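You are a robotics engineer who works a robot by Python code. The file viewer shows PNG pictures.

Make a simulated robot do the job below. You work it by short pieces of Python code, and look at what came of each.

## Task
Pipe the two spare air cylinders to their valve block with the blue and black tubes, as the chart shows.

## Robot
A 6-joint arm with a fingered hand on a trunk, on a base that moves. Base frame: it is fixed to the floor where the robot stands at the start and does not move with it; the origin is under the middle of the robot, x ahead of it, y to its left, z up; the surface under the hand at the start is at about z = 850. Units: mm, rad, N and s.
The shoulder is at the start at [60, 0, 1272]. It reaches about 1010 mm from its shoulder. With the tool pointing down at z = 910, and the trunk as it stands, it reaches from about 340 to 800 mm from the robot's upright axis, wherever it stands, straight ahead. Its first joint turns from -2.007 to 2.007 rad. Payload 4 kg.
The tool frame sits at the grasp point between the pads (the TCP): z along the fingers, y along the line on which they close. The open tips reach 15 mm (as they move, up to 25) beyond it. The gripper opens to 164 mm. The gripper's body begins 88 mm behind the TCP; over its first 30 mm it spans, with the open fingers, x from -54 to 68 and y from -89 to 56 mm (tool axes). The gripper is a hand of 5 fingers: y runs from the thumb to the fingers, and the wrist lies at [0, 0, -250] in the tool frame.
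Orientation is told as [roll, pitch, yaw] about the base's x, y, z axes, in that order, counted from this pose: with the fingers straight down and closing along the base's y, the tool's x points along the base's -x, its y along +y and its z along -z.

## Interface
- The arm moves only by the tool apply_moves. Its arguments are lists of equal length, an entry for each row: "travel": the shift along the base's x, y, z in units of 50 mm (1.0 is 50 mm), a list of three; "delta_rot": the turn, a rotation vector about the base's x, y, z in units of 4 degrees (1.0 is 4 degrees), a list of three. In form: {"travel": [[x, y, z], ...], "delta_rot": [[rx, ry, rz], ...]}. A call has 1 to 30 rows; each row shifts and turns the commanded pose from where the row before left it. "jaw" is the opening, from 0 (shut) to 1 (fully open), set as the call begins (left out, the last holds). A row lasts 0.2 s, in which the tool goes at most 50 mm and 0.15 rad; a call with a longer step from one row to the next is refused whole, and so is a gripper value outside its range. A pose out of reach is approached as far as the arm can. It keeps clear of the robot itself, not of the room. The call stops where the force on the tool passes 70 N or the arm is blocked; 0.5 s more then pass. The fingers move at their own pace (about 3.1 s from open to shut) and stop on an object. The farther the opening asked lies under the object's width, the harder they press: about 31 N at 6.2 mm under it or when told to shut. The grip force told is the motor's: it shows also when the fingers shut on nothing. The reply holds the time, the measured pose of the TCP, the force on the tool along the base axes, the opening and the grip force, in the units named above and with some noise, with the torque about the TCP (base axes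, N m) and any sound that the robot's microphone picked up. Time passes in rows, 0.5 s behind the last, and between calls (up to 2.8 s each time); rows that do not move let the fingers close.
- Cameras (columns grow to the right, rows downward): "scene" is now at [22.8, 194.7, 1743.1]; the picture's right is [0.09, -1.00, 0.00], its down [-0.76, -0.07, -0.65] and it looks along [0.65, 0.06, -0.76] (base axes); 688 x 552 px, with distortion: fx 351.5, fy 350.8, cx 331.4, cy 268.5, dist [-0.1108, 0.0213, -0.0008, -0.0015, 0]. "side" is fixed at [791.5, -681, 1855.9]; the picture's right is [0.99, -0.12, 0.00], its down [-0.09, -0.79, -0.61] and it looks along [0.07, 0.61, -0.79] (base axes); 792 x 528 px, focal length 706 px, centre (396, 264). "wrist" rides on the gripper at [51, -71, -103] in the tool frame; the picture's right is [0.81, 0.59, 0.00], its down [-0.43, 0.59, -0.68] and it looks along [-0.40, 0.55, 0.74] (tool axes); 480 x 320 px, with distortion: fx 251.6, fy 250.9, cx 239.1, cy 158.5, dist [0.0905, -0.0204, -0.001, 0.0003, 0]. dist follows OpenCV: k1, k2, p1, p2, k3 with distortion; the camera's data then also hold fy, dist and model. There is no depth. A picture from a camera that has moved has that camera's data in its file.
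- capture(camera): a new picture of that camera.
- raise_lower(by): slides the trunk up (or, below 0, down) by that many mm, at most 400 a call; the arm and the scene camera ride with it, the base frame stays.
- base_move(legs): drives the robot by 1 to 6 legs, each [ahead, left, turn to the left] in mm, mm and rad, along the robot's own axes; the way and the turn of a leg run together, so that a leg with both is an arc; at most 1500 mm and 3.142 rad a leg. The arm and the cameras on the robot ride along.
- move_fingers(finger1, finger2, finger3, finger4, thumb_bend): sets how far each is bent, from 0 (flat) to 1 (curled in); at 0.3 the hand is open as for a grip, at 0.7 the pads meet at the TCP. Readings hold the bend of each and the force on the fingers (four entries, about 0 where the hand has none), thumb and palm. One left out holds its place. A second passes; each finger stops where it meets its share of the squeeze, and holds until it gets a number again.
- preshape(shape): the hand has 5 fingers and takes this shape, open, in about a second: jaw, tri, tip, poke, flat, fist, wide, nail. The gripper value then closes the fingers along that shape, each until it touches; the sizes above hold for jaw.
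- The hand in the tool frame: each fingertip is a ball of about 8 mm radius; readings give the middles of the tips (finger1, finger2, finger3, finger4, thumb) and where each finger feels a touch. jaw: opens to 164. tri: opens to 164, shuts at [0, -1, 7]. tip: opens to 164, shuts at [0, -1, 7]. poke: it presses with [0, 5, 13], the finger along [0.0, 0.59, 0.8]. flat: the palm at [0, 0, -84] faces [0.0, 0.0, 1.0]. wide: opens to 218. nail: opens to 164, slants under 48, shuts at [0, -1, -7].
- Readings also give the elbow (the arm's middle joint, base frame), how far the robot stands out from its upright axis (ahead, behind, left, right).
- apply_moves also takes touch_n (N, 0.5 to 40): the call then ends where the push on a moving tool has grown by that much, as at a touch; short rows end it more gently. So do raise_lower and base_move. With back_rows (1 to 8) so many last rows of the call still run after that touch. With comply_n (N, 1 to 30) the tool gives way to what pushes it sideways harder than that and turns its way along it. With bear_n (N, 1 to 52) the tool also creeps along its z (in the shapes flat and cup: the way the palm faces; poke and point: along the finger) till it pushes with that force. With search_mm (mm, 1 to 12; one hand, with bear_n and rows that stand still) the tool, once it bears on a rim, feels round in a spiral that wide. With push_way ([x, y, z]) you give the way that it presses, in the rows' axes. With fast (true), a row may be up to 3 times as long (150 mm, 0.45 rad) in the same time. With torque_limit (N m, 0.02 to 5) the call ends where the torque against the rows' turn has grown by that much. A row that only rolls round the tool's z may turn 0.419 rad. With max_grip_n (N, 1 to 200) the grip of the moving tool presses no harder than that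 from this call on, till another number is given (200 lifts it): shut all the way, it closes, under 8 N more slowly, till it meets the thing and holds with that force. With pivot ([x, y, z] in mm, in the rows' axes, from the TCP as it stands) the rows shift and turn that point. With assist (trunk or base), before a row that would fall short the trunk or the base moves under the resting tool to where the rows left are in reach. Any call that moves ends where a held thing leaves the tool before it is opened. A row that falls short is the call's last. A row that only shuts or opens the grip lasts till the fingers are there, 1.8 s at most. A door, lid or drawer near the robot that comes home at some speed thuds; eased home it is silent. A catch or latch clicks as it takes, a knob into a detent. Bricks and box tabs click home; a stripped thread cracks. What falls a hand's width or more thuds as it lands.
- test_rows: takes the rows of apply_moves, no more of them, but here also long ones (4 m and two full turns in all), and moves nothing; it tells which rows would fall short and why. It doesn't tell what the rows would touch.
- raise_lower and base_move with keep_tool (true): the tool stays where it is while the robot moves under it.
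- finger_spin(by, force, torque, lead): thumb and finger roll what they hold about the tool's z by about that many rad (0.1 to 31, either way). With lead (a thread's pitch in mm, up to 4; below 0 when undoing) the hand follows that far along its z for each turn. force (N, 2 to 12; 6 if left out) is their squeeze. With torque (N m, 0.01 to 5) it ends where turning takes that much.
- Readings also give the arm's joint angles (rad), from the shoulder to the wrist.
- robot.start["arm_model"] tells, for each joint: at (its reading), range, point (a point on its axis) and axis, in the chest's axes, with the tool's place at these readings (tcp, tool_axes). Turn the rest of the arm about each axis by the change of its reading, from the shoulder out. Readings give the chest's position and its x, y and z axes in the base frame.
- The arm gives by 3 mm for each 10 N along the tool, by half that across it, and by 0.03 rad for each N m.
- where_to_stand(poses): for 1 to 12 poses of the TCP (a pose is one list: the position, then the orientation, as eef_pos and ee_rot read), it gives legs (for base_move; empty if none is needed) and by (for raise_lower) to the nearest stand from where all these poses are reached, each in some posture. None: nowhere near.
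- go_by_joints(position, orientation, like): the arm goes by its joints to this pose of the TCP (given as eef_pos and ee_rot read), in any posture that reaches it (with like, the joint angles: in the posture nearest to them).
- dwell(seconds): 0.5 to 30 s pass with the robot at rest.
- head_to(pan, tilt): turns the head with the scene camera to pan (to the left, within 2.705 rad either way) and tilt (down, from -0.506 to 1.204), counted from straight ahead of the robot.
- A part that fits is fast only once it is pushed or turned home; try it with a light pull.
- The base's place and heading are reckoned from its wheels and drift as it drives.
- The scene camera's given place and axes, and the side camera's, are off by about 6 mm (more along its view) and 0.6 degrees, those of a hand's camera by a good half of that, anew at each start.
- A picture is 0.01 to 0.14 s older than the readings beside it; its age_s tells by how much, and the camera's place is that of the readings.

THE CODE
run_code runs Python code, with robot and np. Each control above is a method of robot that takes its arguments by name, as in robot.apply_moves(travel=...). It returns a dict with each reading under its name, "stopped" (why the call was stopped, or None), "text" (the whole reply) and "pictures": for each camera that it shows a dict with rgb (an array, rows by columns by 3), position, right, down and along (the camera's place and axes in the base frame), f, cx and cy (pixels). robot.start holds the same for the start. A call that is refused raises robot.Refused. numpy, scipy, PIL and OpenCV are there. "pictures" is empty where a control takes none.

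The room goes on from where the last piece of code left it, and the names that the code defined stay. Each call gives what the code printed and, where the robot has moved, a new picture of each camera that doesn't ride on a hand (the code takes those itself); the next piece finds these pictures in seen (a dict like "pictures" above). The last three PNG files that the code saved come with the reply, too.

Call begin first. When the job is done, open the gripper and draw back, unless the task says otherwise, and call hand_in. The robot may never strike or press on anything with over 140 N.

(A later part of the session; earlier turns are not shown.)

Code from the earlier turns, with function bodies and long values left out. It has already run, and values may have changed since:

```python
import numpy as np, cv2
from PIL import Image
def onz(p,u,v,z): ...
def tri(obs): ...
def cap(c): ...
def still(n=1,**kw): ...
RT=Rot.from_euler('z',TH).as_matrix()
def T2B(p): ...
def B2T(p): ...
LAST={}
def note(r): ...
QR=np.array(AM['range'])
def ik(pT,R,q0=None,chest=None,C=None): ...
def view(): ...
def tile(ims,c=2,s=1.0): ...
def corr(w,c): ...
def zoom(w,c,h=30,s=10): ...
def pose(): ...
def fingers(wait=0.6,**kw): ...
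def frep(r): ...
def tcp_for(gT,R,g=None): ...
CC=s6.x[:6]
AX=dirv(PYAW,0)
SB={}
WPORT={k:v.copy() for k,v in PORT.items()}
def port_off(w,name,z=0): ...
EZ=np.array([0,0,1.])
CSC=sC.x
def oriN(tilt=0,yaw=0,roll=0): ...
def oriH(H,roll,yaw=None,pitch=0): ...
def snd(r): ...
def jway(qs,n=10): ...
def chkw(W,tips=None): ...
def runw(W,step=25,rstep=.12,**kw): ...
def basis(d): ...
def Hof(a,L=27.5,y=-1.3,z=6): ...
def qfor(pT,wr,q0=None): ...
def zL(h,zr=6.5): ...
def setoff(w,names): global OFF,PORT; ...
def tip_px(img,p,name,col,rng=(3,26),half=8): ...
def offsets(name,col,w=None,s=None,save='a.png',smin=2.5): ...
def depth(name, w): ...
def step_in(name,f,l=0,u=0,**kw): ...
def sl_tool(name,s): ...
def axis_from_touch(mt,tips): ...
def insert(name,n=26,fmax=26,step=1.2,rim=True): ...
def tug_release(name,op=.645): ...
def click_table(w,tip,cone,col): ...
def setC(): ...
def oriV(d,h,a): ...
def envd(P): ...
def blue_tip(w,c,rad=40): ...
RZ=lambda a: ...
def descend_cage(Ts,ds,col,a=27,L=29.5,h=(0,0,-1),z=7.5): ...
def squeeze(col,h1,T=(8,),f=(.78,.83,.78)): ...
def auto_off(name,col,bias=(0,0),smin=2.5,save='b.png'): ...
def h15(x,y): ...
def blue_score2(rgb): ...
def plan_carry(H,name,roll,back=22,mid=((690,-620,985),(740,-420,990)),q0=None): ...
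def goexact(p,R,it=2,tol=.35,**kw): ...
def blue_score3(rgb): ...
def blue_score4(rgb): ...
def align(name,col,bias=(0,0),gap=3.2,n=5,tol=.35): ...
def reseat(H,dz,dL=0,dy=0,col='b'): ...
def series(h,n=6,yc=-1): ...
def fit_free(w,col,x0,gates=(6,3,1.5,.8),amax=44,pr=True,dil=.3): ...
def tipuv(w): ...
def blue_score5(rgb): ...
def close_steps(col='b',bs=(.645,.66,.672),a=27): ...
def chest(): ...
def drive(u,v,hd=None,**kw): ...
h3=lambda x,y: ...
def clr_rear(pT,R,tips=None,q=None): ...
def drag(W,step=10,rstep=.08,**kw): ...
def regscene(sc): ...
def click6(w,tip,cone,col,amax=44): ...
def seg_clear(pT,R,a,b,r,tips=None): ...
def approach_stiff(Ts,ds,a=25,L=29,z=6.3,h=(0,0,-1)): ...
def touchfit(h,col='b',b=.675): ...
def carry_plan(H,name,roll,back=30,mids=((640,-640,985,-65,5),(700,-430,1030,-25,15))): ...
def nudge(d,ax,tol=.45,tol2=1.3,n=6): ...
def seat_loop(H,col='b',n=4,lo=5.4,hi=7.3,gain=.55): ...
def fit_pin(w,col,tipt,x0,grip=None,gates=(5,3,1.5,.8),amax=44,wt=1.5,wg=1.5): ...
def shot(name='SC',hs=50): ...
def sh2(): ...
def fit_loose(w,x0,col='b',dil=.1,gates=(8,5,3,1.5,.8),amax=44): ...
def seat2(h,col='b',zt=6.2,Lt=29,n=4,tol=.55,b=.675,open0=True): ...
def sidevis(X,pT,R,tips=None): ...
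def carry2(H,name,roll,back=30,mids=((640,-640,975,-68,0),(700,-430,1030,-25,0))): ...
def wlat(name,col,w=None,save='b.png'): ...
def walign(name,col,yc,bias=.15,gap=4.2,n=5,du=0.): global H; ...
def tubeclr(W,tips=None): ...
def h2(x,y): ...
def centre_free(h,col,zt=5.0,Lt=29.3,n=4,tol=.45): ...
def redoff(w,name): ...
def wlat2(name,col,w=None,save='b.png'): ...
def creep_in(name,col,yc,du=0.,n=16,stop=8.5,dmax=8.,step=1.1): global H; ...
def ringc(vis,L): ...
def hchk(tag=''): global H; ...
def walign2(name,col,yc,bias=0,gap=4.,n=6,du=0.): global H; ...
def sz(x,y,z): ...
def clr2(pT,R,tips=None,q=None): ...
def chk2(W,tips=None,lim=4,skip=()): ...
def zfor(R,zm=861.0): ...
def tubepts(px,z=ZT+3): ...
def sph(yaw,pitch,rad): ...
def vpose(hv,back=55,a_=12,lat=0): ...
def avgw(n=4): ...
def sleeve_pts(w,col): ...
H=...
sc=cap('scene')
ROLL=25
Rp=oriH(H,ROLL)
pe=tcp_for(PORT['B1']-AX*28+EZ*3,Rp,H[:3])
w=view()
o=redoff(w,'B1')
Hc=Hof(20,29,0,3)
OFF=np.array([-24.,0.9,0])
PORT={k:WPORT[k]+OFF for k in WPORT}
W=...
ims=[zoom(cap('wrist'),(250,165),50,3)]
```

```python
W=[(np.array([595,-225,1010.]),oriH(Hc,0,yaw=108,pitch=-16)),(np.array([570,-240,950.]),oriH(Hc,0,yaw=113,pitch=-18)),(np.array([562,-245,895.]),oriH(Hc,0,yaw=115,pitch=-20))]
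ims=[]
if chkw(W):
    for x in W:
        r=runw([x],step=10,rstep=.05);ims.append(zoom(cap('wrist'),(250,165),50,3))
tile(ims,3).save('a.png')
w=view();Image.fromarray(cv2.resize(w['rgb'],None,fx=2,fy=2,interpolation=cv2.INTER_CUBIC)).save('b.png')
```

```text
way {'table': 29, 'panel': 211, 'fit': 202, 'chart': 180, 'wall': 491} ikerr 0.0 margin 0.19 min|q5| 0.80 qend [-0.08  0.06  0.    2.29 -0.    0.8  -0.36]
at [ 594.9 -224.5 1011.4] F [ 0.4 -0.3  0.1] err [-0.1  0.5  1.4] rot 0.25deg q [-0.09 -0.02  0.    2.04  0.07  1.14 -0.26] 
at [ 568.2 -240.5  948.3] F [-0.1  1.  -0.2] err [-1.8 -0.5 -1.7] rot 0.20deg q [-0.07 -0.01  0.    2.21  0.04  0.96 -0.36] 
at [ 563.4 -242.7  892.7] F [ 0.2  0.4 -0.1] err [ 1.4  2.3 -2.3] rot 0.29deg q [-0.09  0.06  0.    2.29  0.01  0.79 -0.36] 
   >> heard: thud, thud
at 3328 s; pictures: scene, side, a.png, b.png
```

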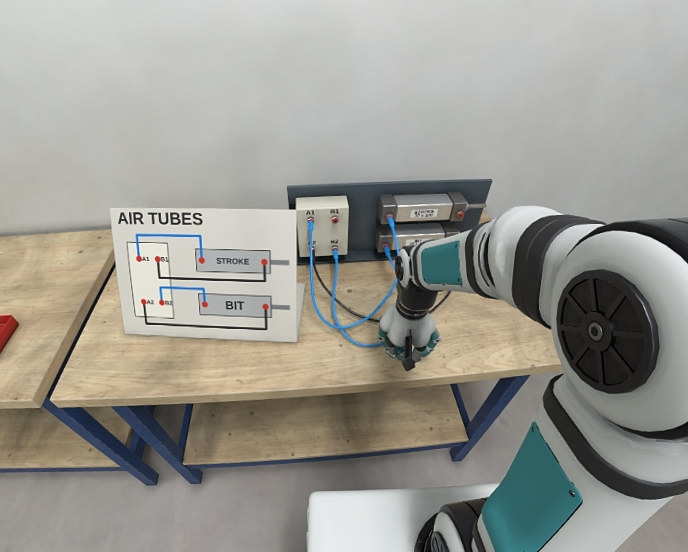

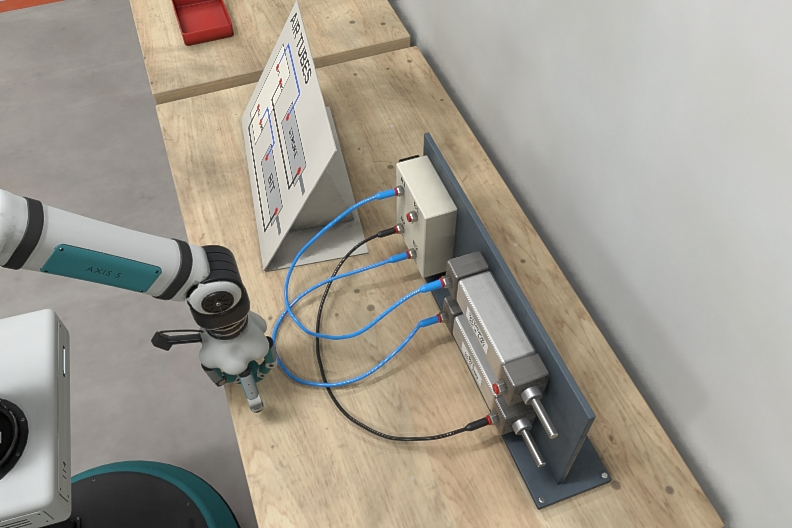

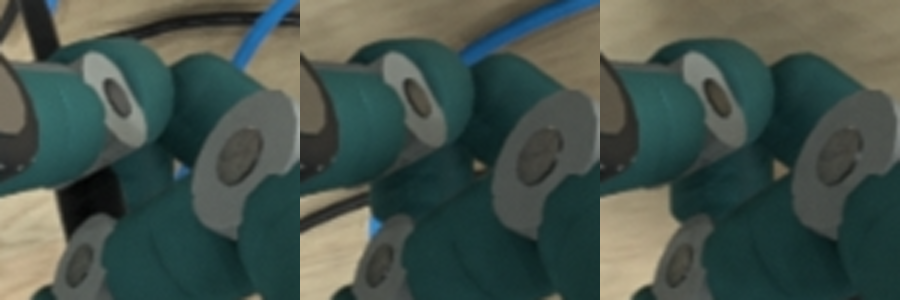

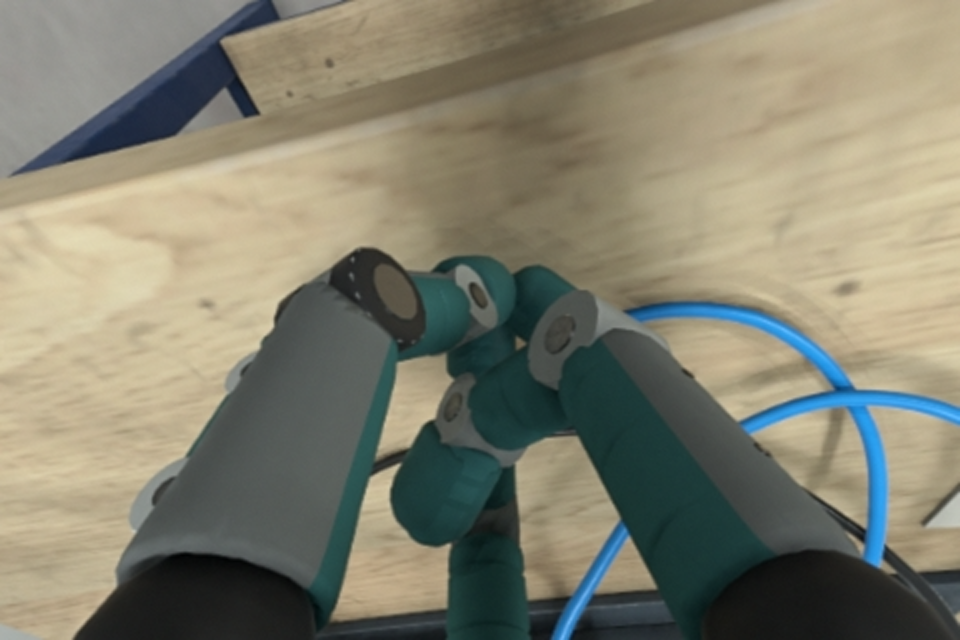

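```python
W=[(np.array([560,-230,980.]),oriH(Hc,0,yaw=115,pitch=-20)),(np.array([470,20,1000.]),oriH(Hc,0,yaw=150,pitch=-20))]
if chkw(W): r=runw(W,step=25)
ims=[]
for pan,tilt in [(-.5,1.2),(0,1.2)]:
    r=note(robot.head_to(pan=pan,tilt=tilt));ims.append(cap('scene'))
Image.fromarray(cv2.resize(ims[0]['rgb'],None,fx=2,fy=2,interpolation=cv2.INTER_CUBIC)).save('a.png')
Image.fromarray(cv2.resize(ims[1]['rgb'],None,fx=2,fy=2,interpolation=cv2.INTER_CUBIC)).save('b.png')
```

```text
way {'table': 48, 'panel': 270, 'fit': 256, 'chart': 175, 'wall': 563} ikerr 0.0 margin 0.19 min|q5| 0.86 qend [-0.82 -0.02  0.    2.07  0.    1.09 -0.24]
at [470.1  16.9 999.1] F [ 0.1 -0.1  0. ] err [ 0.1 -3.1 -0.9] rot 0.34deg q [-0.81 -0.04  0.    2.09 -0.    1.08 -0.24]
at 3334 s; pictures: scene, side, a.png, b.png
```

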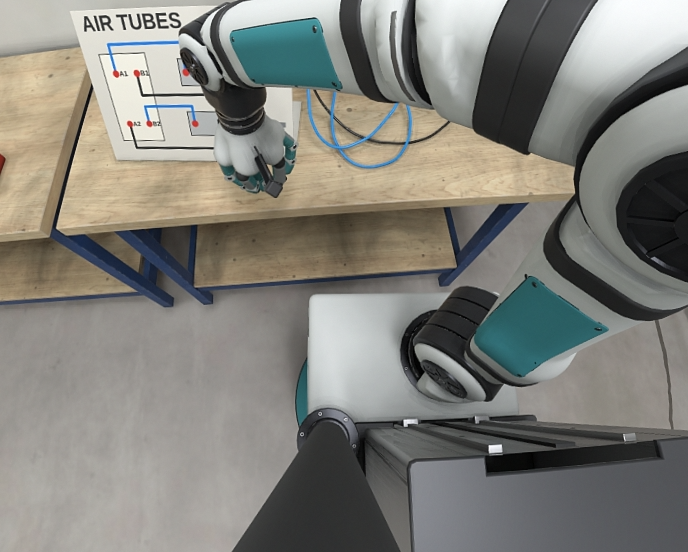

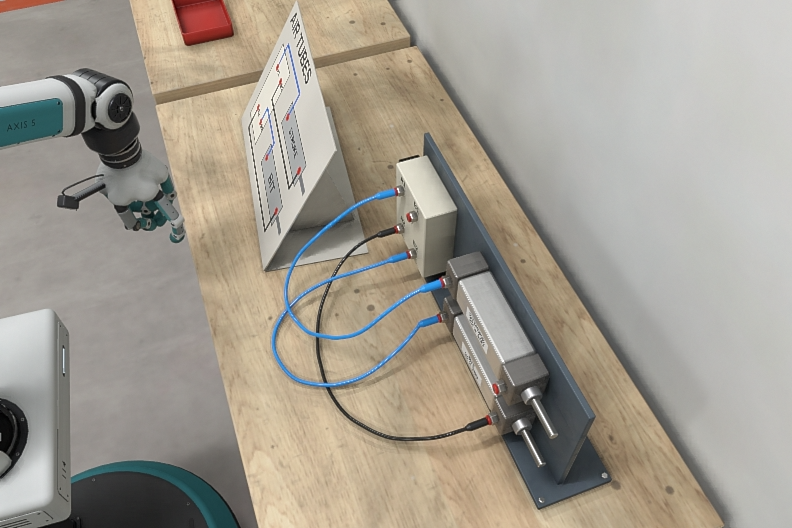

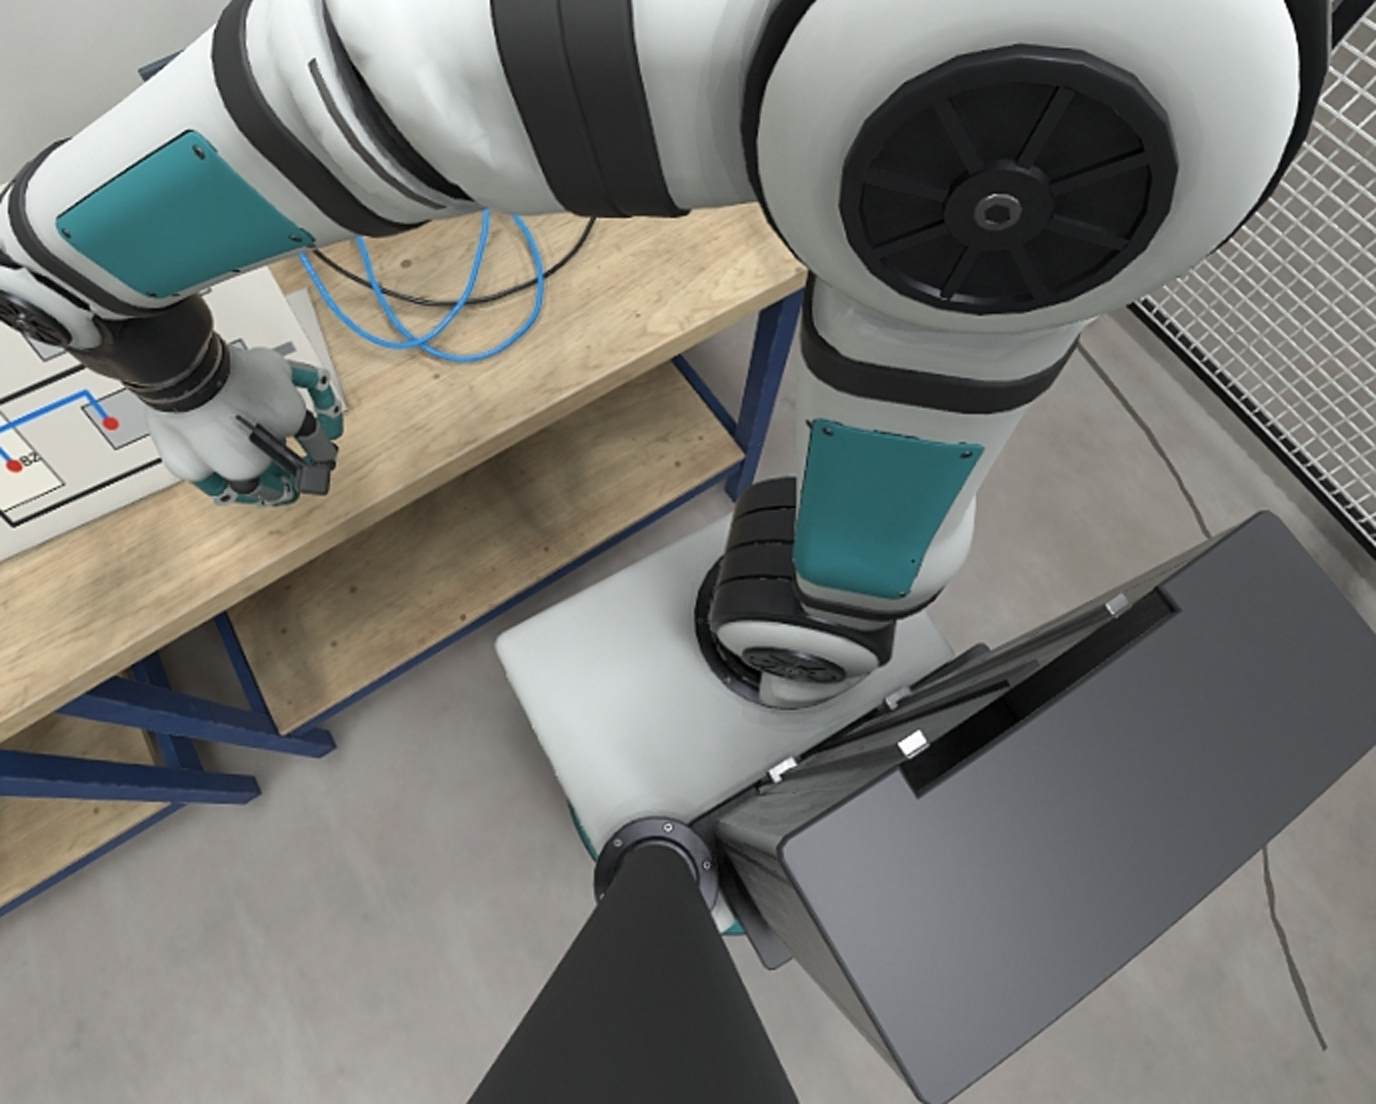

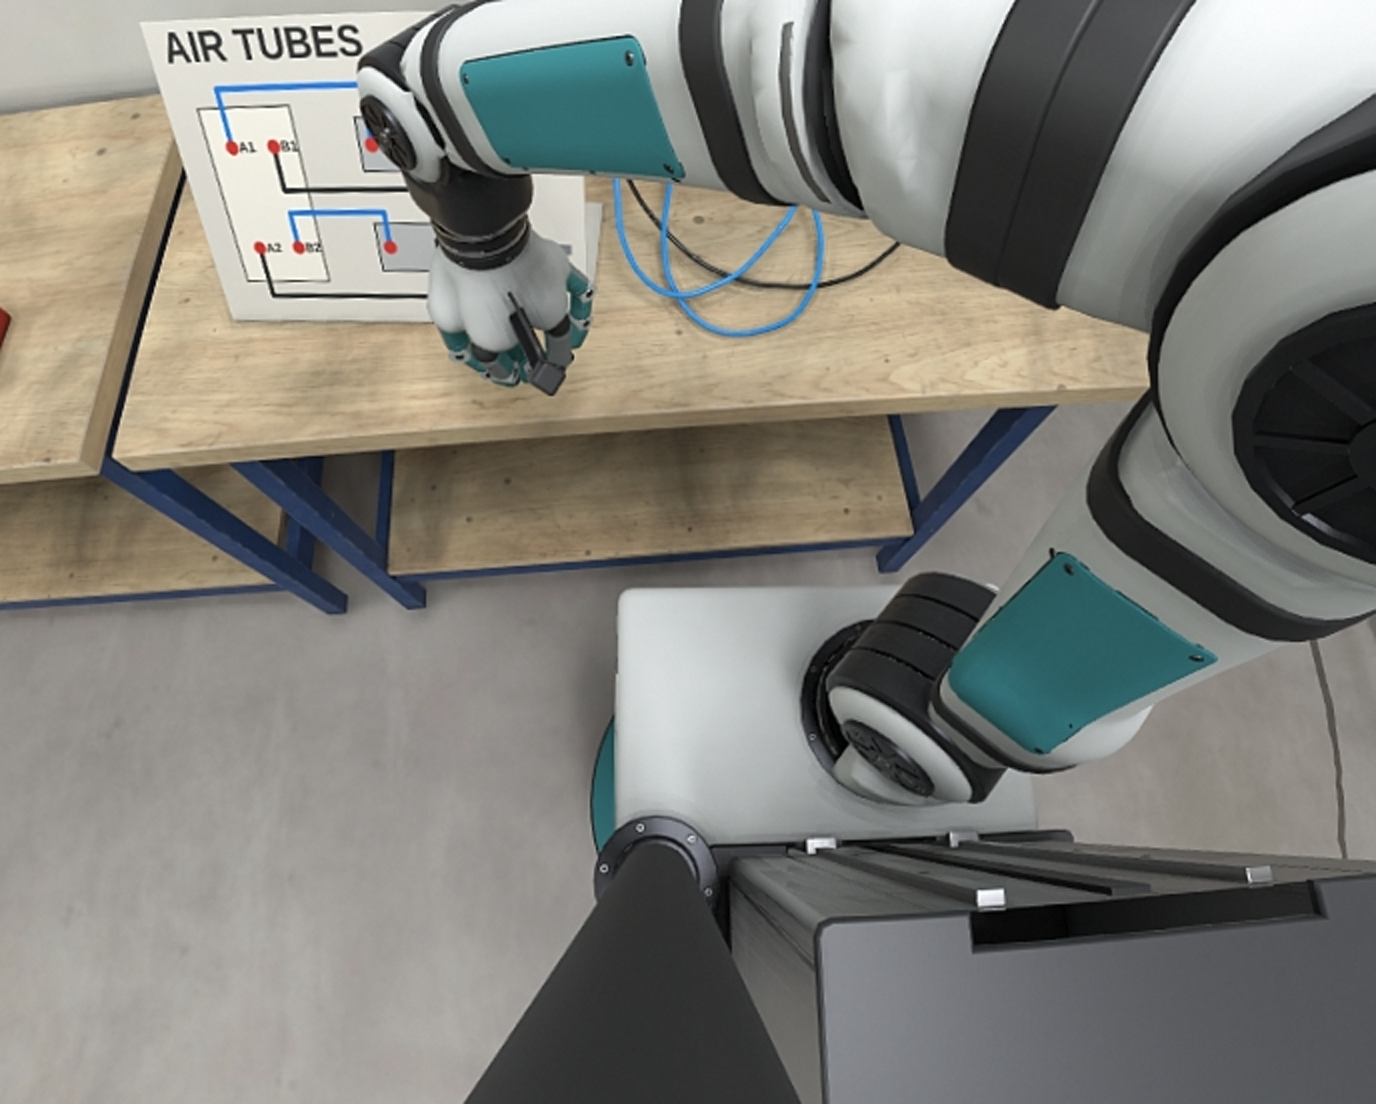

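```python
r=fingers(finger2=.62,finger3=.62,thumb_bend=.6,wait=.5)
q1,e=ik([470,-560,960],oriN(0,100,0),[.6,0,0,2,0,1,.9]);print(q1,e)
W=jway([LAST['joint angles'],qfor([520,-270,1020],(0,1.15,-.2)),q1])
if chkw(W): r=runw(W,step=30,rstep=.14)
w=view();Image.fromarray(cv2.resize(w['rgb'],None,fx=3,fy=3,interpolation=cv2.INTER_CUBIC)).save('a.png')
```

```text
[ 0.78  0.01  0.    2.14 -0.    0.99 -0.97] 1.290104606827101e-13
way {'table': 110, 'panel': 294, 'fit': 285, 'chart': 167, 'wall': 592} ikerr 0.0 margin 0.06 min|q5| 0.99 qend [ 0.78  0.01  0.    2.14 -0.    0.99 -0.97]
at [ 472.7 -557.   962.4] F [ 0.2 -0.  -0.2] err [2.7 3.  2.4] rot 0.60deg q [ 0.77  0.01  0.    2.14 -0.    1.   -0.96]
at 3342 s; pictures: scene, side, a.png
```

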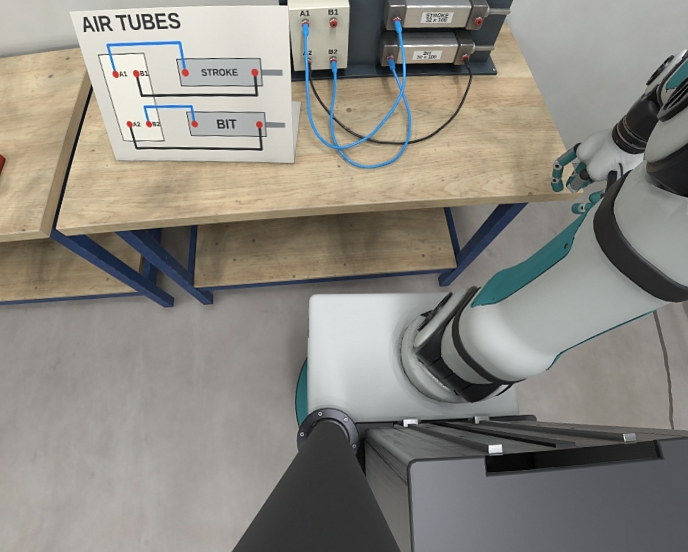

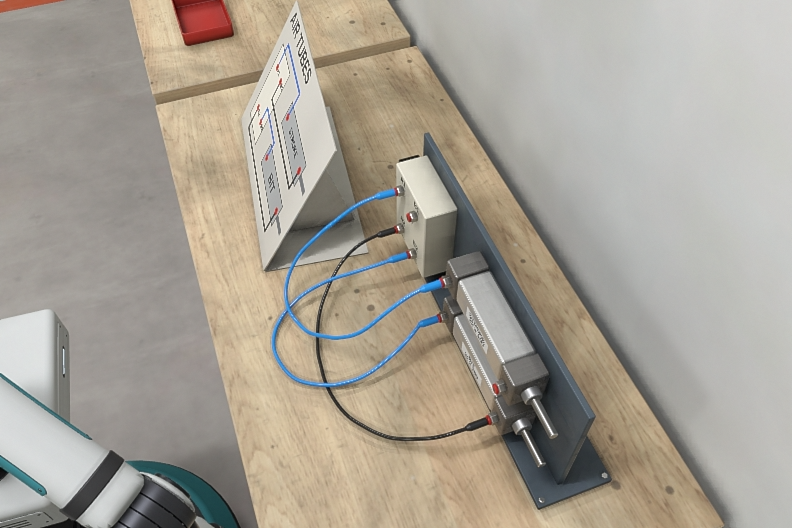

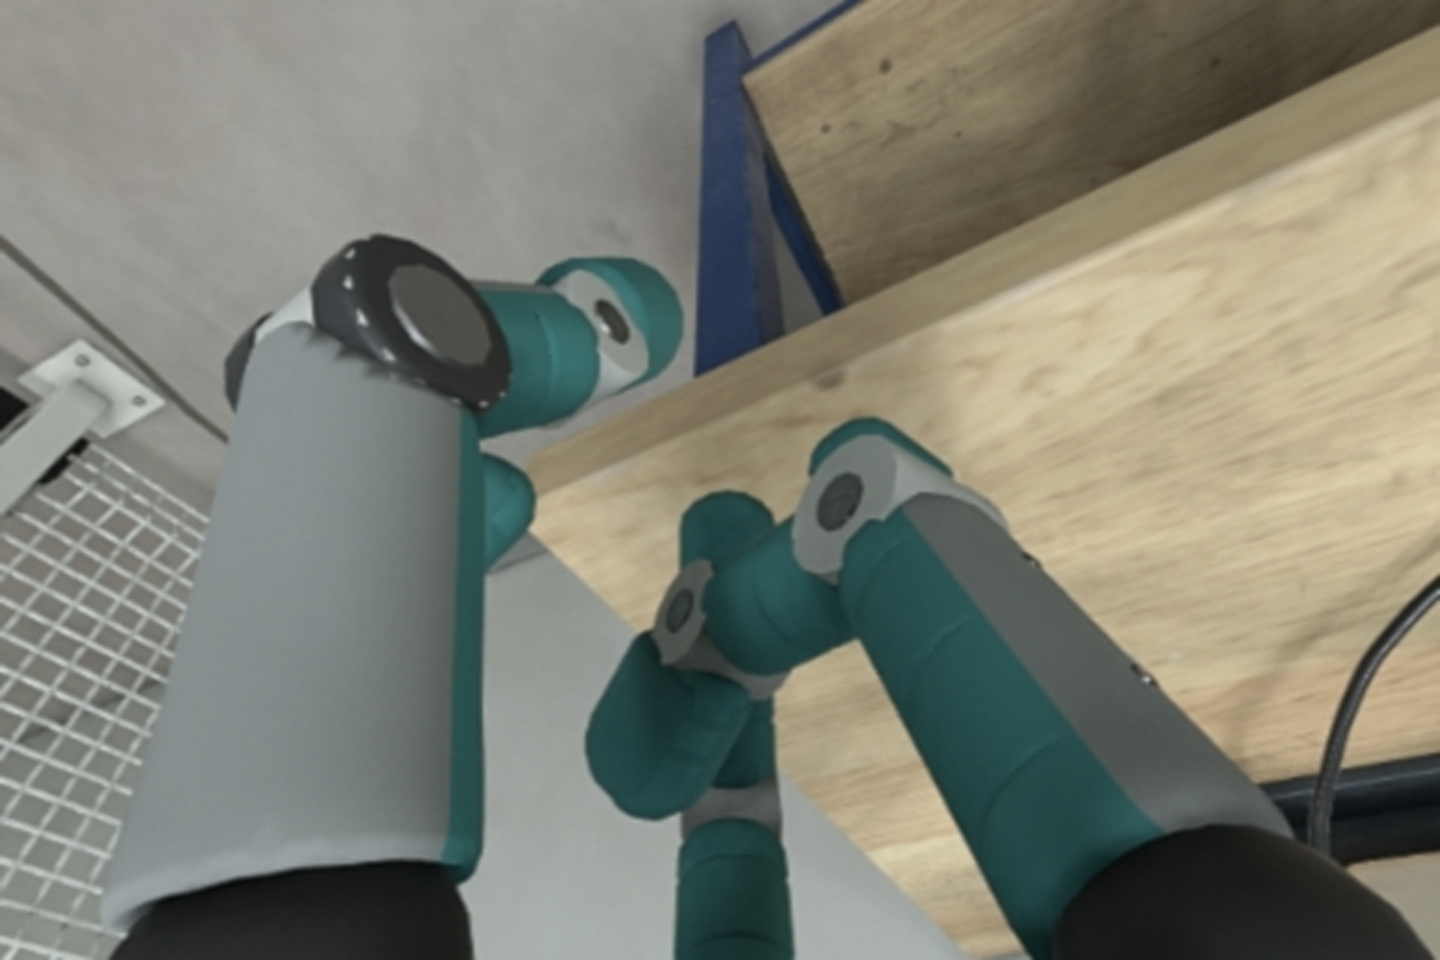

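```python
W=[(np.array([470,-560,970.]),oriN(0,y_,0)) for y_ in (50,0,-50)]+[(np.array([470,-540,960.]),oriN(0,-100,0))]
if chkw(W): r=runw(W,step=30,rstep=.14)
w=view();Image.fromarray(cv2.resize(w['rgb'],None,fx=3,fy=3,interpolation=cv2.INTER_CUBIC)).save('a.png')
```

```text
way {'table': 109, 'panel': 330, 'fit': 322, 'chart': 497, 'wall': 609} ikerr 0.0 margin 0.29 min|q5| 0.98 qend [ 0.74 -0.02  0.    2.18 -0.    0.98  2.56]
at [ 467.5 -541.7  959.9] F [-0.7 -0.2  0. ] err [-2.5 -1.7 -0.1] rot 0.35deg q [ 0.75 -0.03  0.    2.19 -0.    0.98  2.56]
at 3349 s; pictures: scene, side, a.png
```

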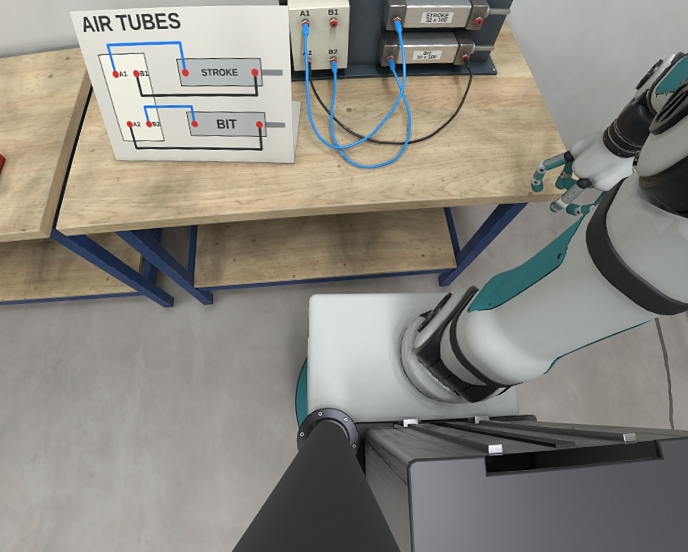

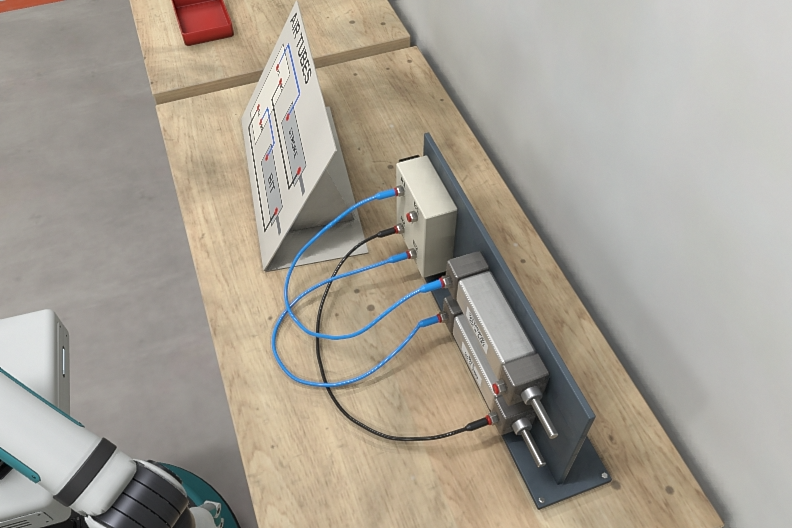

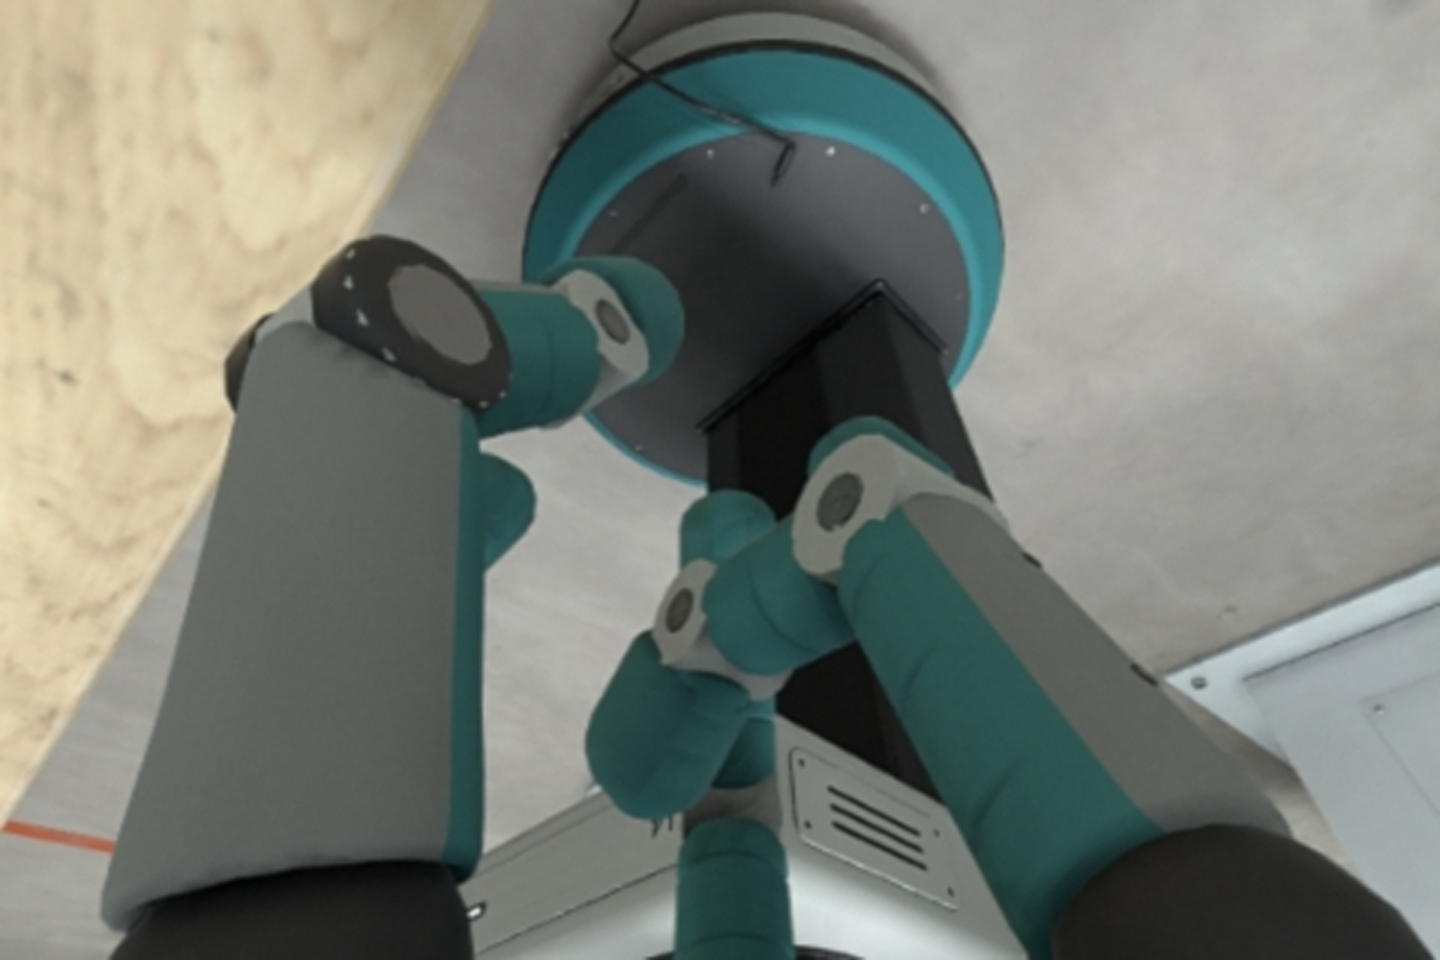

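```python
wA=w
W=[(np.array([440,-540,940.]),oriN(0,-100,22))]
print((RT.T@W[0][1]).round(2))
if (RT.T@W[0][1])[0,2]<0: W=[(np.array([440,-540,940.]),oriN(0,-100,-22))]
if chkw(W): r=runw(W,step=20,rstep=.1)
wB=view();Image.fromarray(cv2.resize(wB['rgb'],None,fx=3,fy=3,interpolation=cv2.INTER_CUBIC)).save('a.png')
print(robot.start['arm_model'].keys() if isinstance(robot.start['arm_model'],dict) else robot.start['arm_model'])
print(QR)
for z in (300,150,60,5):
    try:
        r=robot.where_to_stand(poses=[[*map(float,T2B([450,-450,z])),0,0,0]]);print(z,r['text'][:300])
    except Exception as e: print(z,e)
```

```text
[[-0.17 -0.91  0.37]
 [-0.98  0.16 -0.07]
 [ 0.   -0.37 -0.93]]
way {'table': 113, 'panel': 383, 'fit': 372, 'chart': 501, 'wall': 659} ikerr 0.0 margin 0.08 min|q5| 0.66 qend [ 0.99 -0.22  0.    2.48  0.46  0.66  1.98]
at [ 438.8 -540.7  940.3] F [-0.6 -0.4 -0.2] err [-1.2 -0.7  0.3] rot 0.32deg q [ 0.99 -0.21  0.    2.48  0.47  0.66  1.97] 
dict_keys(['at', 'range', 'point', 'axis', 'slides', 'tcp', 'tool_axes'])
[[-1.95  1.95]
 [-0.31  2.71]
 [ 0.    0.  ]
 [ 0.03  2.57]
 [-2.86  2.86]
 [-1.41  1.41]
 [-3.    3.  ]]
300 legs: []
by: 0.0
150 legs: []
by: -200.0
60 legs: []
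by: -300.0
5 legs: []
by: -300.0
at 3350 s; pictures: scene, side, a.png
```

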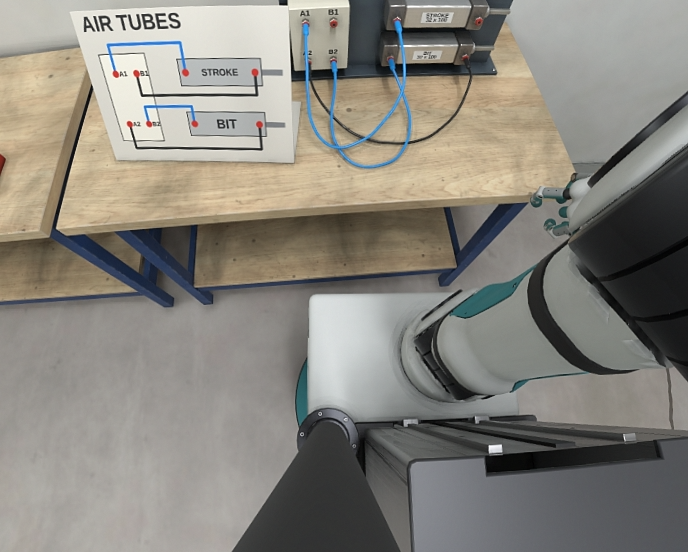

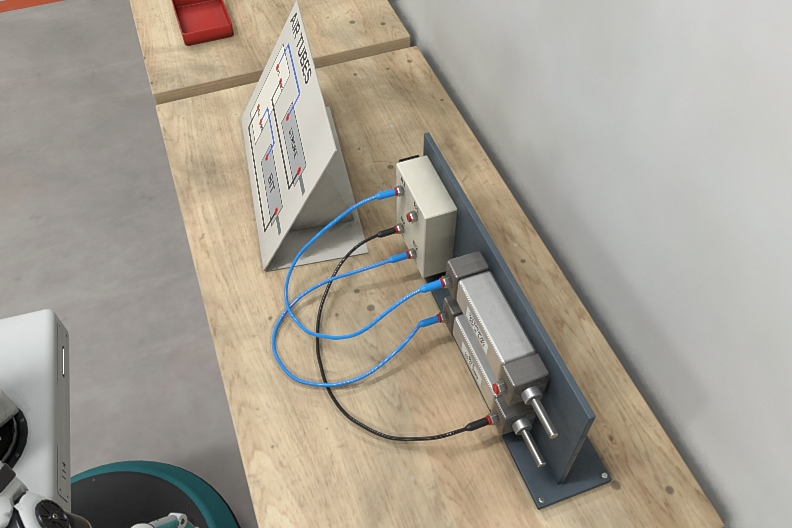

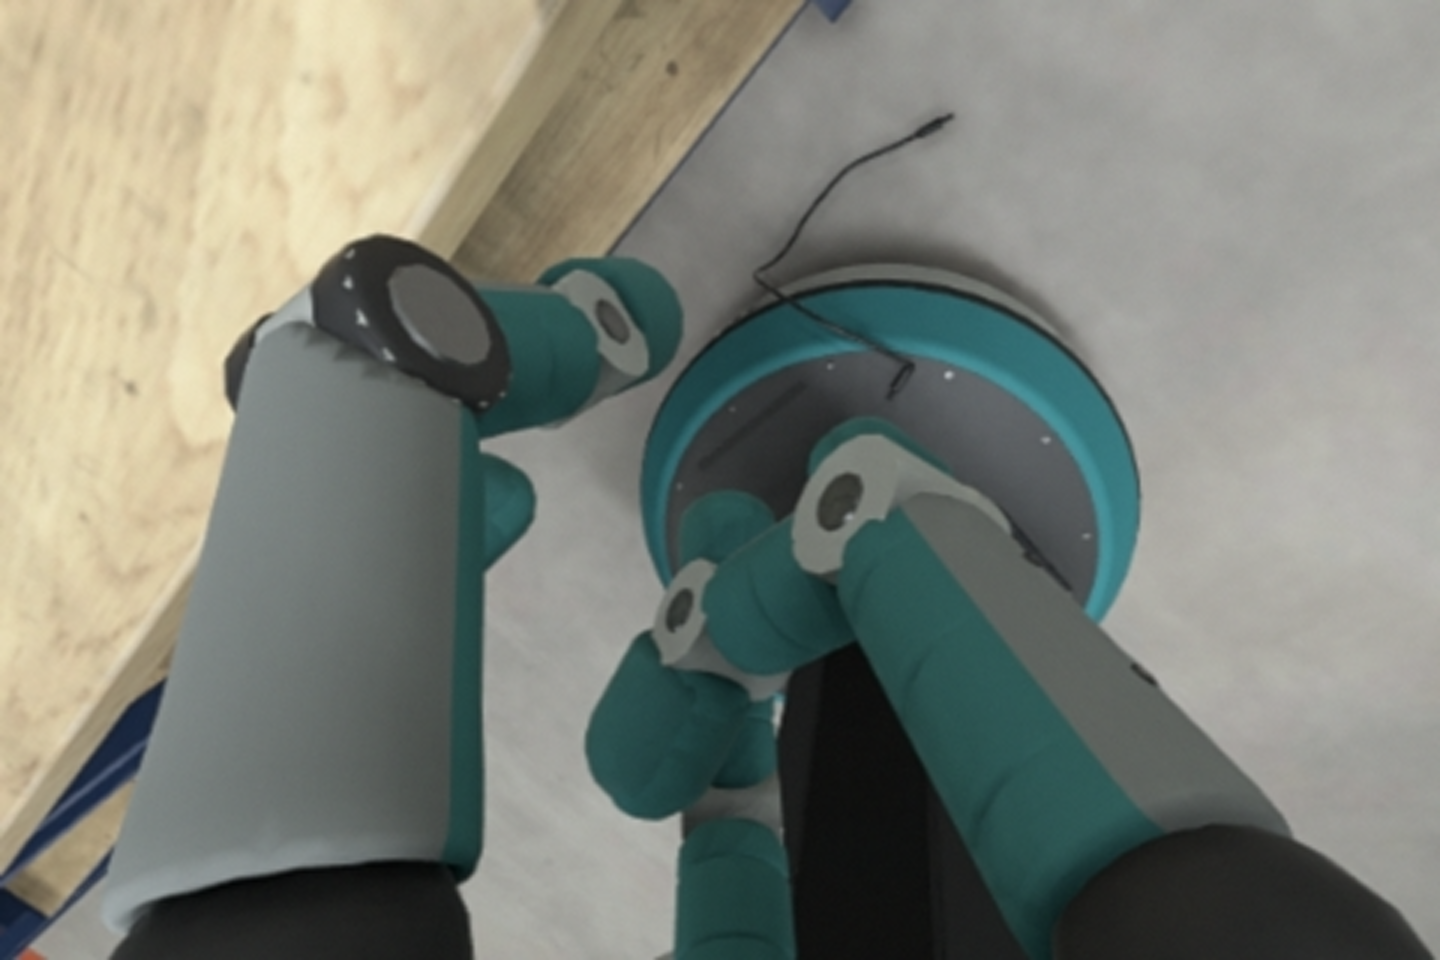

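```python
print(robot.start['arm_model']['slides'])
pA,pB_=corr(wA,CC),corr(wB,CC)
for n,a_,b_ in [('hinge',(793,146),(911,365)),('loose tip',(775,184),(890,398)),('bend',(611,45),(757,274)),('bolt',(831,151),(949,375))]:
    X,e=tri([(pA,*h3(*a_)),(pB_,*h3(*b_))]);print(n,B2T(X).round(0),e)
for x in [(953,117),(917,134),(850,168),(800,225)]: print(x,B2T(onz(pB_,*h3(*x),5)).round(0))
print('base rim',[B2T(onz(pB_,*h3(*x),60)).round(0) for x in [(890,262),(1060,330),(730,322)]],chest(),LAST.get('base position'),[k for k in LAST])
```

```text
[False, False, False, False, False, False, False]
hinge [ 284. -462.  287.] [0.72, 0.72]
loose tip [ 269. -424.  284.] [0.51, 0.51]
bend [ 456. -378.  175.] [0.91, 0.91]
bolt [ 248. -482.  271.] [0.28, 0.28]
(953, 117) [ 429. -634.    5.]
(917, 134) [ 444. -594.    5.]
(850, 168) [ 470. -513.    5.]
(800, 225) [ 462. -423.    5.]
base rim [array([ 353., -485.,   60.]), array([ 153., -583.,   60.]), array([ 433., -281.,   60.])] (array([ 127.45, -272.19, 1048.5 ]), np.float64(-0.5728630781126828)) None ['stopped', 'text', 'clock', 'eef_pos', 'ee_rot', 'contact_force', 'mean force', 'wrist_torque', 'opening', 'finger_force', 'shape', 'bend', 'finger forces', 'fingertips', 'joint angles', 'elbow', 'trunk travel left (down, up)', 'robot x, y, heading', 'stands out', 'chest position', 'chest axes', 'head pan, tilt', 'pictures', "joints allow a turn about the tool's z of", 'touch', 'stopped in row 23', 'stopped in row 9', 'stopped in row 4', 'stopped in row 11', 'stopped in row 13', 'stopped in row 2', 'stopped in row 3', 'stopped in row 16', 'out of reach, approached as far as the arm can', 'stopped in row 15', 'stopped in row 5', 'stopped in row 14', 'stopped in row 10', 'heard', 'stopped in row 8', 'stopped in row 20', 'stopped in row 6',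 'stopped in leg 1']
at 3350 s; pictures: none, as the robot has not moved
```

```python
print(LAST['trunk travel left (down, up)'])
ims=[]
for i in range(3):
    r=note(robot.base_move(legs=[[-140.,15.,0.]],touch_n=10));print(chest(),r['stopped'],snd(r));ims.append(cap('wrist'))
r=note(robot.head_to(pan=-.3,tilt=1.15));r=note(robot.dwell(seconds=2));print(snd(r));ims.append(cap('wrist'))
tile(ims,2,1.5).save('a.png')
```

```text
[-577.0, 413.0]
(array([ -14.43, -256.98, 1049.7 ]), np.float64(-0.595378778270394)) None []
(array([-153.47, -239.8 , 1048.8 ]), np.float64(-0.3335245759673462)) None []
(array([-293.31, -223.06, 1049.8 ]), np.float64(-0.1762080683023352)) None []
[]
at 3365 s; pictures: scene, side, a.png
```

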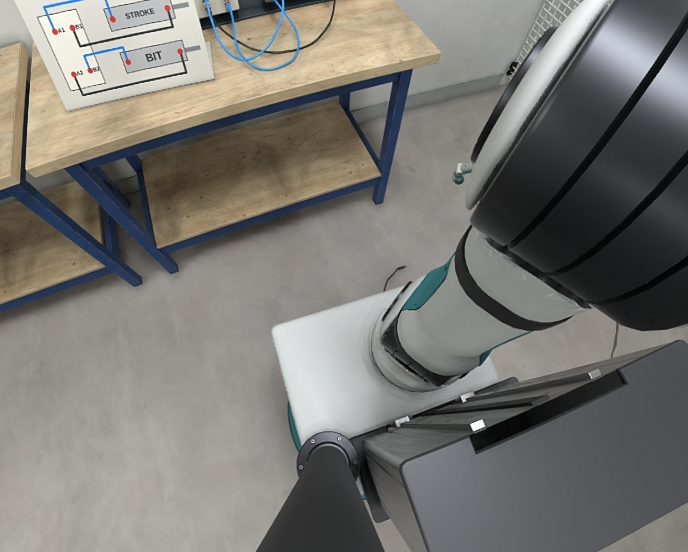

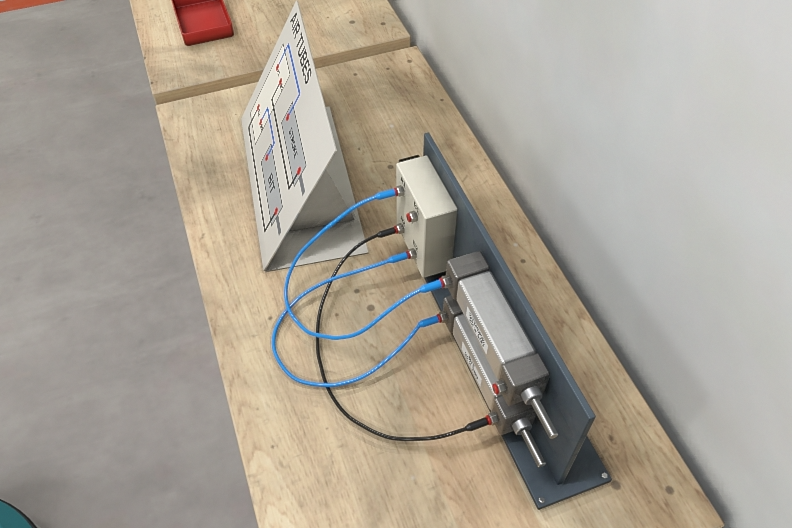

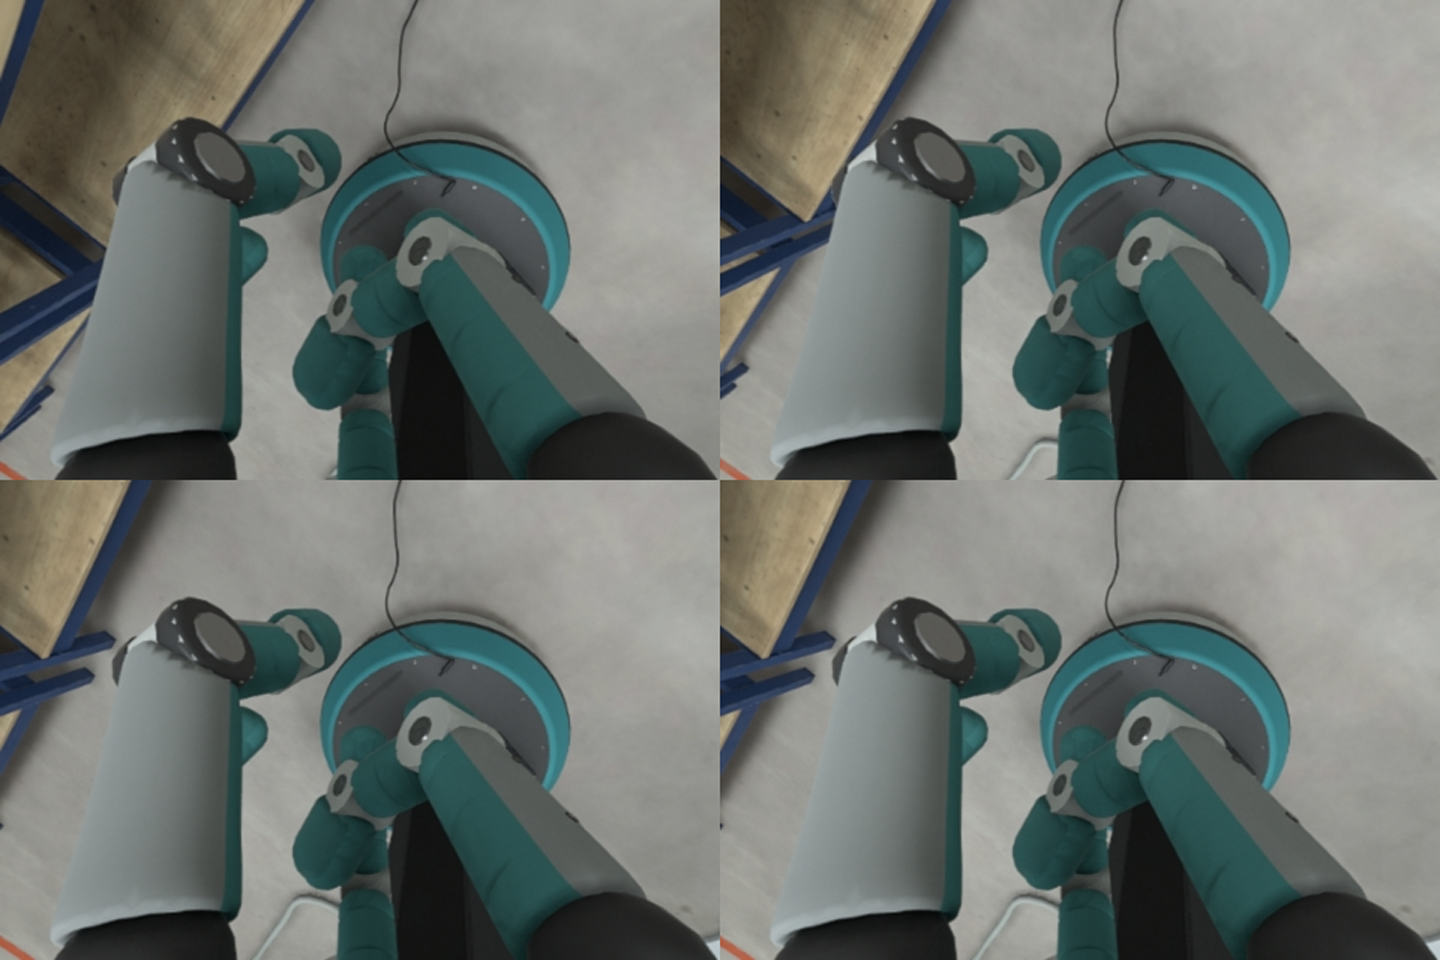

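```python
r=note(robot.preshape(shape='nail'));r=note(still(14,jaw=.16))
sc=cap('scene');ps=corr(sc,CSC);print([B2T(onz(ps,*x,5)).round(0) for x in [(405,267),(397,271),(386,290)]])
ch=np.array(LAST['chest position']);C_=np.array(LAST['chest axes']).T
for dz in (-300,-400,-500):
  for P in ([190,-480,5],[300,-520,5],[190,-480,150]):
    q,e=ik(P,oriN(0,-40,0),[.5,1.5,0,1.3,0,.3,1.5],chest=ch+[0,0,dz],C=C_);print(dz,P,q.round(2),round(e,1))
```

```text
[array([ 227., -599.,    5.]), array([ 220., -555.,    5.]), array([ 148., -471.,    5.])]
-300 [190, -480, 5] [ 0.54  1.82  0.    1.01 -0.    0.32  1.73] 0.0
-300 [300, -520, 5] [ 0.5   2.16  0.    0.21 -0.    0.72  1.76] 18.5
-300 [190, -480, 150] [ 0.54  1.38  0.    1.5  -0.    0.26  1.73] 0.0
-400 [190, -480, 5] [ 0.54  1.5   0.    1.38 -0.    0.26  1.73] 0.0
-400 [300, -520, 5] [ 0.5   1.72  0.    0.8  -0.    0.62  1.76] 0.0
-400 [190, -480, 150] [ 0.54  1.11  0.    1.72 -0.    0.32  1.73] 0.0
-500 [190, -480, 5] [ 0.54  1.23  0.    1.63 -0.    0.28  1.73] 0.0
-500 [300, -520, 5] [ 0.5   1.41  0.    1.15 -0.    0.59  1.76] 0.0
-500 [190, -480, 150] [ 0.54  0.86  0.    1.86 -0.    0.43  1.73] 0.0
at 3372 s; pictures: scene, side
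```

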